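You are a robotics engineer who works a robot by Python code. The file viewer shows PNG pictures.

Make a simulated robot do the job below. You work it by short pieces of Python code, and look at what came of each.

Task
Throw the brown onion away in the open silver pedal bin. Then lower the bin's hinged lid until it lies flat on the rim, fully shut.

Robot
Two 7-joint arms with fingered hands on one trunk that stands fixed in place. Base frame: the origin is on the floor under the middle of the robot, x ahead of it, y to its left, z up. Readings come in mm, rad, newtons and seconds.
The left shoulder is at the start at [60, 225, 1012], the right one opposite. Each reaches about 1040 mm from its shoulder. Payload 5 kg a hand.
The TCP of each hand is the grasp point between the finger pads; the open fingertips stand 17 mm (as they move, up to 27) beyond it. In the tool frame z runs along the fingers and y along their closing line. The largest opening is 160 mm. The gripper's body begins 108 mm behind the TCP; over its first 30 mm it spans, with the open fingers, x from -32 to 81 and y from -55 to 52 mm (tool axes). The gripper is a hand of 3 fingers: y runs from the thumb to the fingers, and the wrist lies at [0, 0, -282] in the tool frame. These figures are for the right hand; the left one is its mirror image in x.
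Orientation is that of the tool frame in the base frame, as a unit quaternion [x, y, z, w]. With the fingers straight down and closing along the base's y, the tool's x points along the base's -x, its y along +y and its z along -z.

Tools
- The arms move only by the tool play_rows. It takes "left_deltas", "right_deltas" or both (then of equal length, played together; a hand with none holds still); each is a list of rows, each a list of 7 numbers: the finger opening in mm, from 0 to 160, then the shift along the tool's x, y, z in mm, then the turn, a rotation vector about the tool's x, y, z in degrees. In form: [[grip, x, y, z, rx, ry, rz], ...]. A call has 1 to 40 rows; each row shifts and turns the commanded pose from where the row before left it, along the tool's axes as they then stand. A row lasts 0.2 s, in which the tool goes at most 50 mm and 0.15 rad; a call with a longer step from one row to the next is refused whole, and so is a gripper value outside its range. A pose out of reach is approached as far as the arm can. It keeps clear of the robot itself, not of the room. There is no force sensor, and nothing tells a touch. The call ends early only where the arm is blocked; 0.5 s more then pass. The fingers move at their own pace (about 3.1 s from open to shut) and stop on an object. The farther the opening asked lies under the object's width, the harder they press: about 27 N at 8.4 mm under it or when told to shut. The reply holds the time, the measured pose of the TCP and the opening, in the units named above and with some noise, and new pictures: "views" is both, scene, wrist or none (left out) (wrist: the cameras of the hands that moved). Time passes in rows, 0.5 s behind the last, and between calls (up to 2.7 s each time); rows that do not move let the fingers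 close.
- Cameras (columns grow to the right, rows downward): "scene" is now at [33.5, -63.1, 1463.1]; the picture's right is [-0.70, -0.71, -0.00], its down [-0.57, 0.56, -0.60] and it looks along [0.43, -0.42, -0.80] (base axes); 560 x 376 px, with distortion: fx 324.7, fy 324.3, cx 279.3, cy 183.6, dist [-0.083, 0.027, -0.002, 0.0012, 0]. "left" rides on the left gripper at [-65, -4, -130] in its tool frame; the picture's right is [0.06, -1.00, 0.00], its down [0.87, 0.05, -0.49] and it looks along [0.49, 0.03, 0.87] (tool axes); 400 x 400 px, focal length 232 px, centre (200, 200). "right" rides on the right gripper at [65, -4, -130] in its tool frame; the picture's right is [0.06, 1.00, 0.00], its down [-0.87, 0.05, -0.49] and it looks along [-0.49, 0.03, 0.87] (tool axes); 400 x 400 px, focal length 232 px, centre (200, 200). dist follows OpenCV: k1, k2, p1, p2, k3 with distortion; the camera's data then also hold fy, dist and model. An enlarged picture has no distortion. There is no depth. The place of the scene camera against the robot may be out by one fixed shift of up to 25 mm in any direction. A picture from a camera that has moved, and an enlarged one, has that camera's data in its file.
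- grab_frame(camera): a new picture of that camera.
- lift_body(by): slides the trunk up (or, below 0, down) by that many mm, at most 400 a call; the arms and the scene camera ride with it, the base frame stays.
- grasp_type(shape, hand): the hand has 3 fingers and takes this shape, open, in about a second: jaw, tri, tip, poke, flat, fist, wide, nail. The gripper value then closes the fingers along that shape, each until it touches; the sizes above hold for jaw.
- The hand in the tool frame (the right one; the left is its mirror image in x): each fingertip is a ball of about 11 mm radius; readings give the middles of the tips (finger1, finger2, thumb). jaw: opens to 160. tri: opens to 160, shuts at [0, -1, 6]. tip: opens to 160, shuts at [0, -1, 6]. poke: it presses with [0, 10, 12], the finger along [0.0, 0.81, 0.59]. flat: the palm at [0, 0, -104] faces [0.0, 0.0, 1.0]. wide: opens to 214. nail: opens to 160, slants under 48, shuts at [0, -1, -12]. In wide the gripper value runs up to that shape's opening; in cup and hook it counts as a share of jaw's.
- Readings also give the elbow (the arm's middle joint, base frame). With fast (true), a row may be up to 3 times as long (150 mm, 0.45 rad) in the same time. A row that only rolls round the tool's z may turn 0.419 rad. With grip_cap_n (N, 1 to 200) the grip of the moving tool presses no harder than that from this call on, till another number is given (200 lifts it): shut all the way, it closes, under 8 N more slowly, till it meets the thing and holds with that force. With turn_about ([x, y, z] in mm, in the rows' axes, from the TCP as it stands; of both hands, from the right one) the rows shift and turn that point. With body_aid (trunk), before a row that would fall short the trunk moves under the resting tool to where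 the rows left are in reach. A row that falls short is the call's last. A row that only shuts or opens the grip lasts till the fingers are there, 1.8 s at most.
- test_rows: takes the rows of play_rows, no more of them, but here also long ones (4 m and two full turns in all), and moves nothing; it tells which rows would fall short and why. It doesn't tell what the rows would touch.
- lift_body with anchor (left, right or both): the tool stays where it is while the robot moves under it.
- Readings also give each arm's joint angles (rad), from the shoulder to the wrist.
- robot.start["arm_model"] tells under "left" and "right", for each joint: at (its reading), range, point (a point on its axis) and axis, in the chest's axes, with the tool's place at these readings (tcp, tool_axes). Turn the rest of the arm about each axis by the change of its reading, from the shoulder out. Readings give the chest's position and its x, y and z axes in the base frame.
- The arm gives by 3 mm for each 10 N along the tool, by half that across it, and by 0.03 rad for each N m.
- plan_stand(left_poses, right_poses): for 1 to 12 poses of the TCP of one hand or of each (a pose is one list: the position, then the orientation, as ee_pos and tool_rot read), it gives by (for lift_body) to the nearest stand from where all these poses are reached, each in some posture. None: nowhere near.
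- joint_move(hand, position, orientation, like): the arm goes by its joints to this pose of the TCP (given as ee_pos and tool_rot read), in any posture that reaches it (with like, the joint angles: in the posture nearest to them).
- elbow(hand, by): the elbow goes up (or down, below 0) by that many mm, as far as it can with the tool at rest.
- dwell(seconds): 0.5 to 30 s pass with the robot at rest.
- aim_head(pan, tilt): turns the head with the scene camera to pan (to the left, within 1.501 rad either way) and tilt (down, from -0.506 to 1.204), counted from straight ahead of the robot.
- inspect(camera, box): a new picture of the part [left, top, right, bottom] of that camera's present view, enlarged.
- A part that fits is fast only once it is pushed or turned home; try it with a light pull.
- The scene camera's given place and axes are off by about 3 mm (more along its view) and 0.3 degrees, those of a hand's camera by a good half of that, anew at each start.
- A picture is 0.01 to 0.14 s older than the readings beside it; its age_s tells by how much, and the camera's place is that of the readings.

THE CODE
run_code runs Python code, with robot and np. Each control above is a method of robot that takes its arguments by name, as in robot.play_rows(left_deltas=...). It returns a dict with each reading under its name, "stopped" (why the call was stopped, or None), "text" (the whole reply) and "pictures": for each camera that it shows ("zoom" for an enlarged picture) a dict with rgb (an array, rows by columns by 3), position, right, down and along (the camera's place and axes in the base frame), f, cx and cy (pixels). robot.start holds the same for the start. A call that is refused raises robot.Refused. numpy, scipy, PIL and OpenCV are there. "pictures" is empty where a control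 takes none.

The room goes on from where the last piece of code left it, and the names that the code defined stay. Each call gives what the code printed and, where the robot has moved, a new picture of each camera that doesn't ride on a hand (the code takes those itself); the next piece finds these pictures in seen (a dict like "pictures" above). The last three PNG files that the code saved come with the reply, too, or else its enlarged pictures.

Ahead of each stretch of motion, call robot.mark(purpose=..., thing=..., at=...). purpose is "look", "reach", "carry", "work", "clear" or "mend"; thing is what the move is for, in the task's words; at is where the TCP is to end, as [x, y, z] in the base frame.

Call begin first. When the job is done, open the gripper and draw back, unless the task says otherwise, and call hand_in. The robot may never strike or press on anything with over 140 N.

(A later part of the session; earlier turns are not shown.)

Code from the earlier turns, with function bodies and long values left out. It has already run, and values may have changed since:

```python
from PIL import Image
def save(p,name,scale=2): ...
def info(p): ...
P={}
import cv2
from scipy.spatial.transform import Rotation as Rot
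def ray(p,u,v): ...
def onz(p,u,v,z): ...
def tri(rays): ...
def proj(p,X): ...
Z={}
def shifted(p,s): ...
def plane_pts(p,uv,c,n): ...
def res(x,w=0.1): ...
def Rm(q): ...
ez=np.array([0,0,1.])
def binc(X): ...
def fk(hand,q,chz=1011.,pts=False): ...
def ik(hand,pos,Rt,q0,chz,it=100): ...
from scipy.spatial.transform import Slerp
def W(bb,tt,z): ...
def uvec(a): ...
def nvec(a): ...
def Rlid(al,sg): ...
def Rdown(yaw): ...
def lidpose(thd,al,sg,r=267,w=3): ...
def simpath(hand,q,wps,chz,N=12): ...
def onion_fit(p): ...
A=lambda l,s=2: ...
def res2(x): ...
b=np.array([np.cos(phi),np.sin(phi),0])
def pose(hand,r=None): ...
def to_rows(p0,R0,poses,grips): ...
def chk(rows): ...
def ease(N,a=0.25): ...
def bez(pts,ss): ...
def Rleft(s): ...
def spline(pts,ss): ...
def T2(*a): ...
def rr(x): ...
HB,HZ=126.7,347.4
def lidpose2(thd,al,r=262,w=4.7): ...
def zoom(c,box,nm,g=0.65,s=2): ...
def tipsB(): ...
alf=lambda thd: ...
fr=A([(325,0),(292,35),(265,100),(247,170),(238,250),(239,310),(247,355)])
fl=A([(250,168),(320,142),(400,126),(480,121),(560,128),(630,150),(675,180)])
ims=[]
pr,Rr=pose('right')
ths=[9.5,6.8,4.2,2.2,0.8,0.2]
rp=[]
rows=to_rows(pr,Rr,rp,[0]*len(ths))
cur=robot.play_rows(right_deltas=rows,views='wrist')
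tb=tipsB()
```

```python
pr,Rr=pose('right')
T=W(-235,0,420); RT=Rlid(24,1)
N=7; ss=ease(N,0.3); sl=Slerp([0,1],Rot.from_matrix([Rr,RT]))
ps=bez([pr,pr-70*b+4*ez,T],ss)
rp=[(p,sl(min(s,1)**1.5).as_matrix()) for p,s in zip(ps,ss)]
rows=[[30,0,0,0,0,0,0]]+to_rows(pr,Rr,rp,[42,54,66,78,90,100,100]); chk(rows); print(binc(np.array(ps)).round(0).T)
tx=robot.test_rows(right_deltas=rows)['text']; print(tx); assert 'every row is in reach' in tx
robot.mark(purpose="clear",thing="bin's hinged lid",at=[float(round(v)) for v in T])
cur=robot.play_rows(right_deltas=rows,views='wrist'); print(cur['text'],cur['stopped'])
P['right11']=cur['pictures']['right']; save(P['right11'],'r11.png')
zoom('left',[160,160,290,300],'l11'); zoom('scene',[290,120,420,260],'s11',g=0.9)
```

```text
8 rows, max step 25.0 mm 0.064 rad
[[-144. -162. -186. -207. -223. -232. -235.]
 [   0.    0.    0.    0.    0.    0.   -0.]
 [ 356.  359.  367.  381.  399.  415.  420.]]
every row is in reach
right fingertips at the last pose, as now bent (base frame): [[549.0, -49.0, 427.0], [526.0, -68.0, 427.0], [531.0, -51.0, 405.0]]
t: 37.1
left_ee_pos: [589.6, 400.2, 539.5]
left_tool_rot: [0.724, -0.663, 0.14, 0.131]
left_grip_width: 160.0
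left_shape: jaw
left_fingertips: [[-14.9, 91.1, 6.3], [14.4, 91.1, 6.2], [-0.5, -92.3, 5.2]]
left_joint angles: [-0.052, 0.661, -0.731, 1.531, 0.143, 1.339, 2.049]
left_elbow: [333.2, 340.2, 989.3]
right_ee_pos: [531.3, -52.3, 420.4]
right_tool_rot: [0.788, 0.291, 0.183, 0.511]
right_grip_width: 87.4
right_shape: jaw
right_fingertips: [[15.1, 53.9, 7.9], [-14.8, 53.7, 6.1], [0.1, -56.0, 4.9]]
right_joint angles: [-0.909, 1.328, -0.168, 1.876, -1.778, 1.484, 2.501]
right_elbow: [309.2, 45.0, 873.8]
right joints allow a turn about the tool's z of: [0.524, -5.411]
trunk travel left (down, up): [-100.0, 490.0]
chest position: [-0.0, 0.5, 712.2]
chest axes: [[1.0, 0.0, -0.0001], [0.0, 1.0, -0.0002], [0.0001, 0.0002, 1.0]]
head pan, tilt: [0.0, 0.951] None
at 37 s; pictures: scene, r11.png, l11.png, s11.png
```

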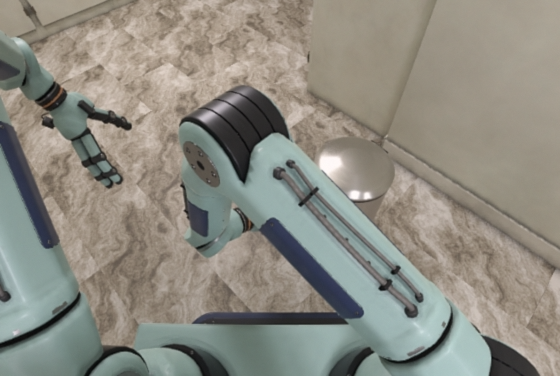

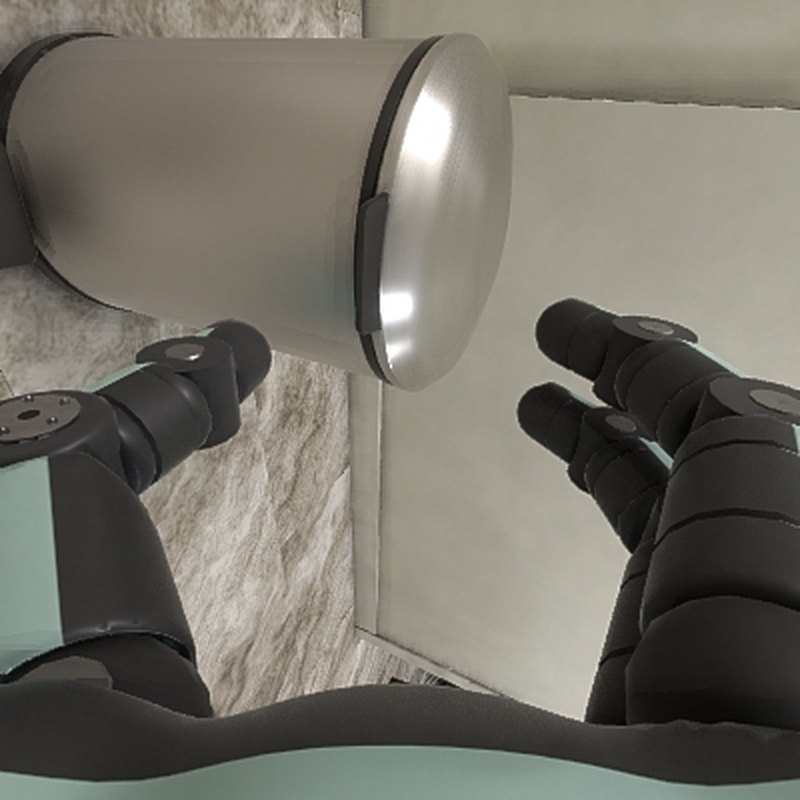

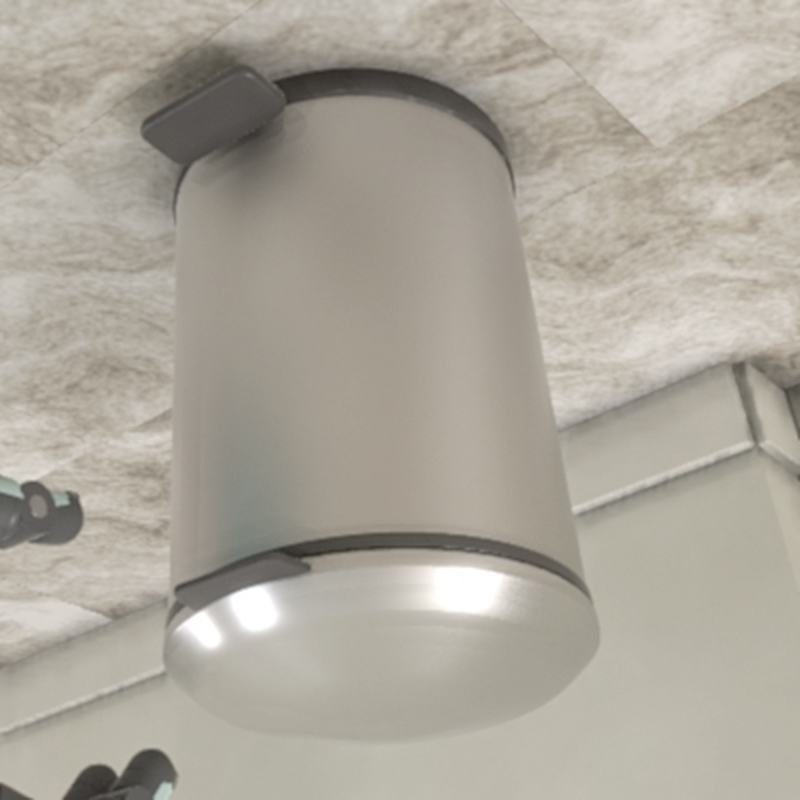

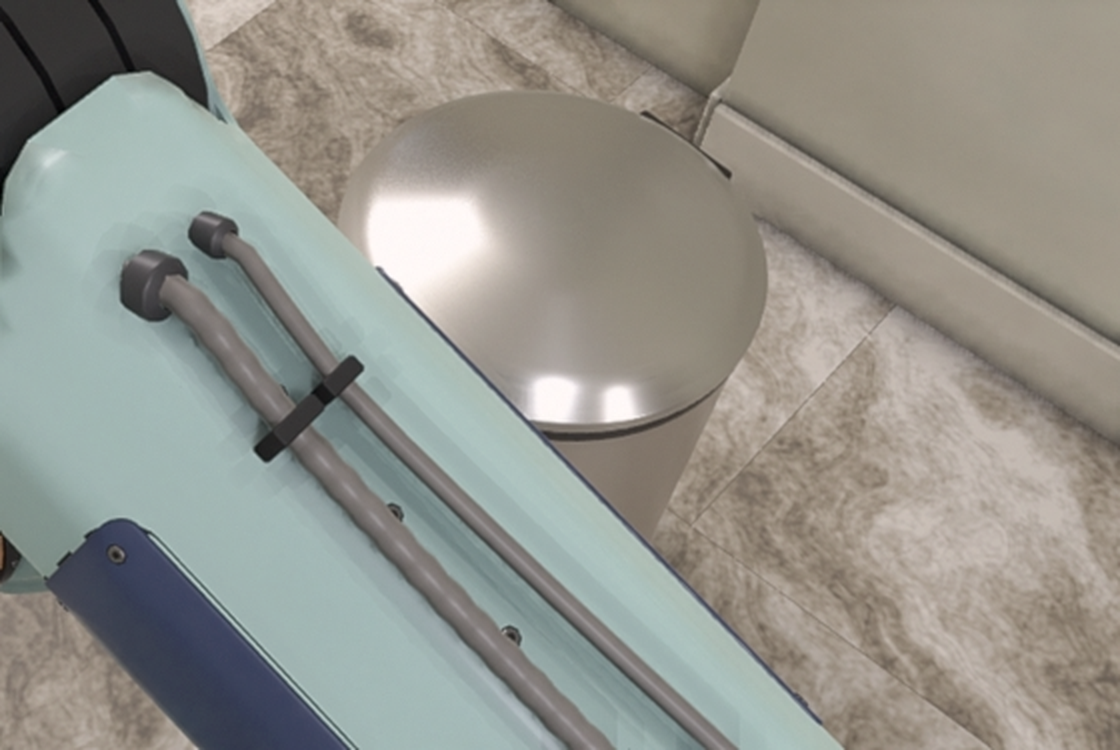

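```python
zoom('right',[150,10,270,130],'r11a'); zoom('right',[160,130,230,200],'r11b')
pL=robot.grab_frame(camera='left')['pictures']['left']
Image.fromarray(np.hstack([cv2.resize(q['rgb'][160:300,165:285],None,fx=4,fy=4,interpolation=cv2.INTER_CUBIC) for q in (P['left3'],pL)])).save('cmp.png')
```

```text
at 37 s; pictures: r11a.png, r11b.png, cmp.png
```

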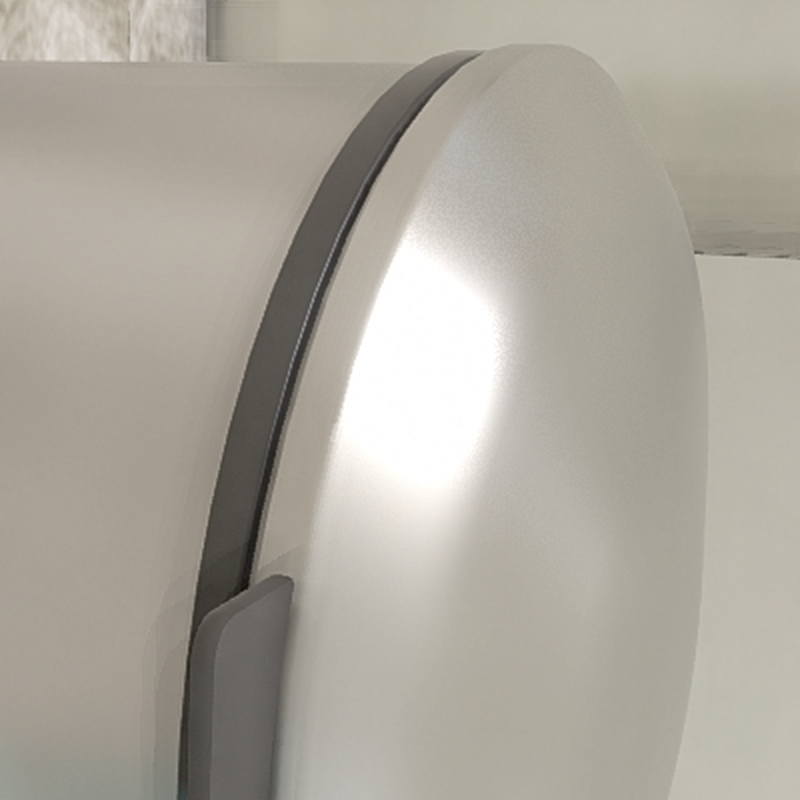

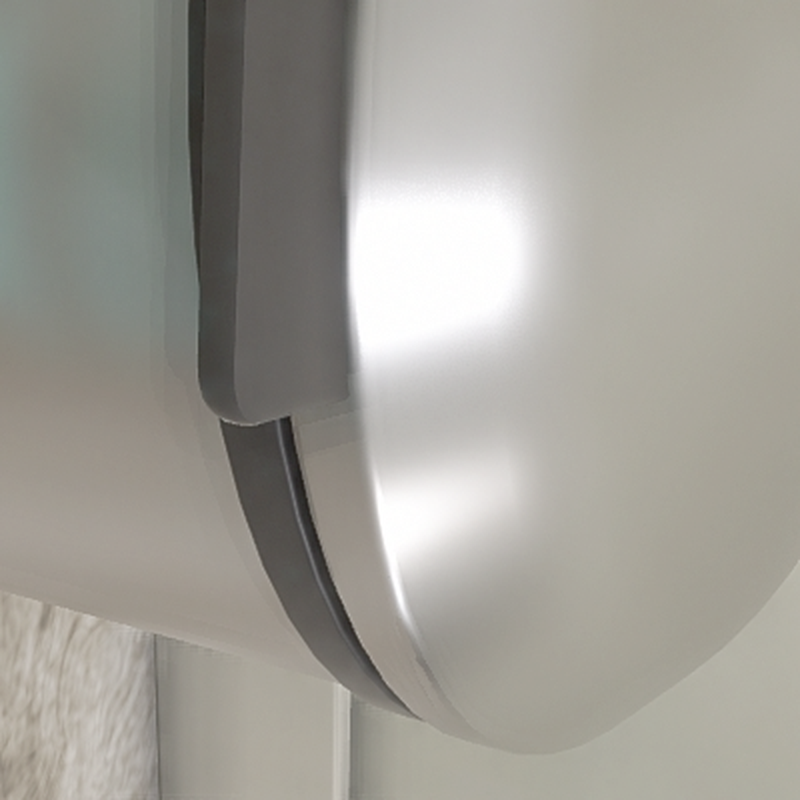

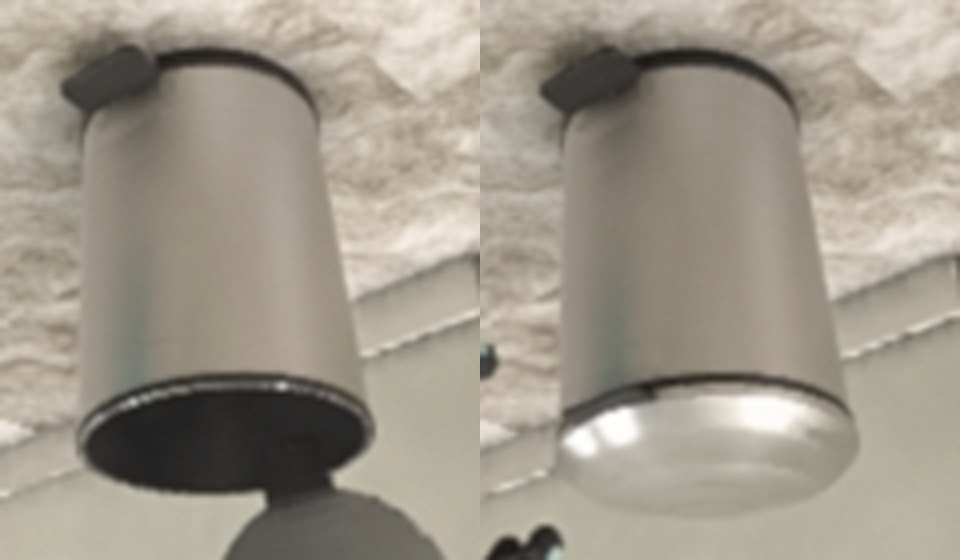

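Request:
hand_in()

```text
Handed in.
```

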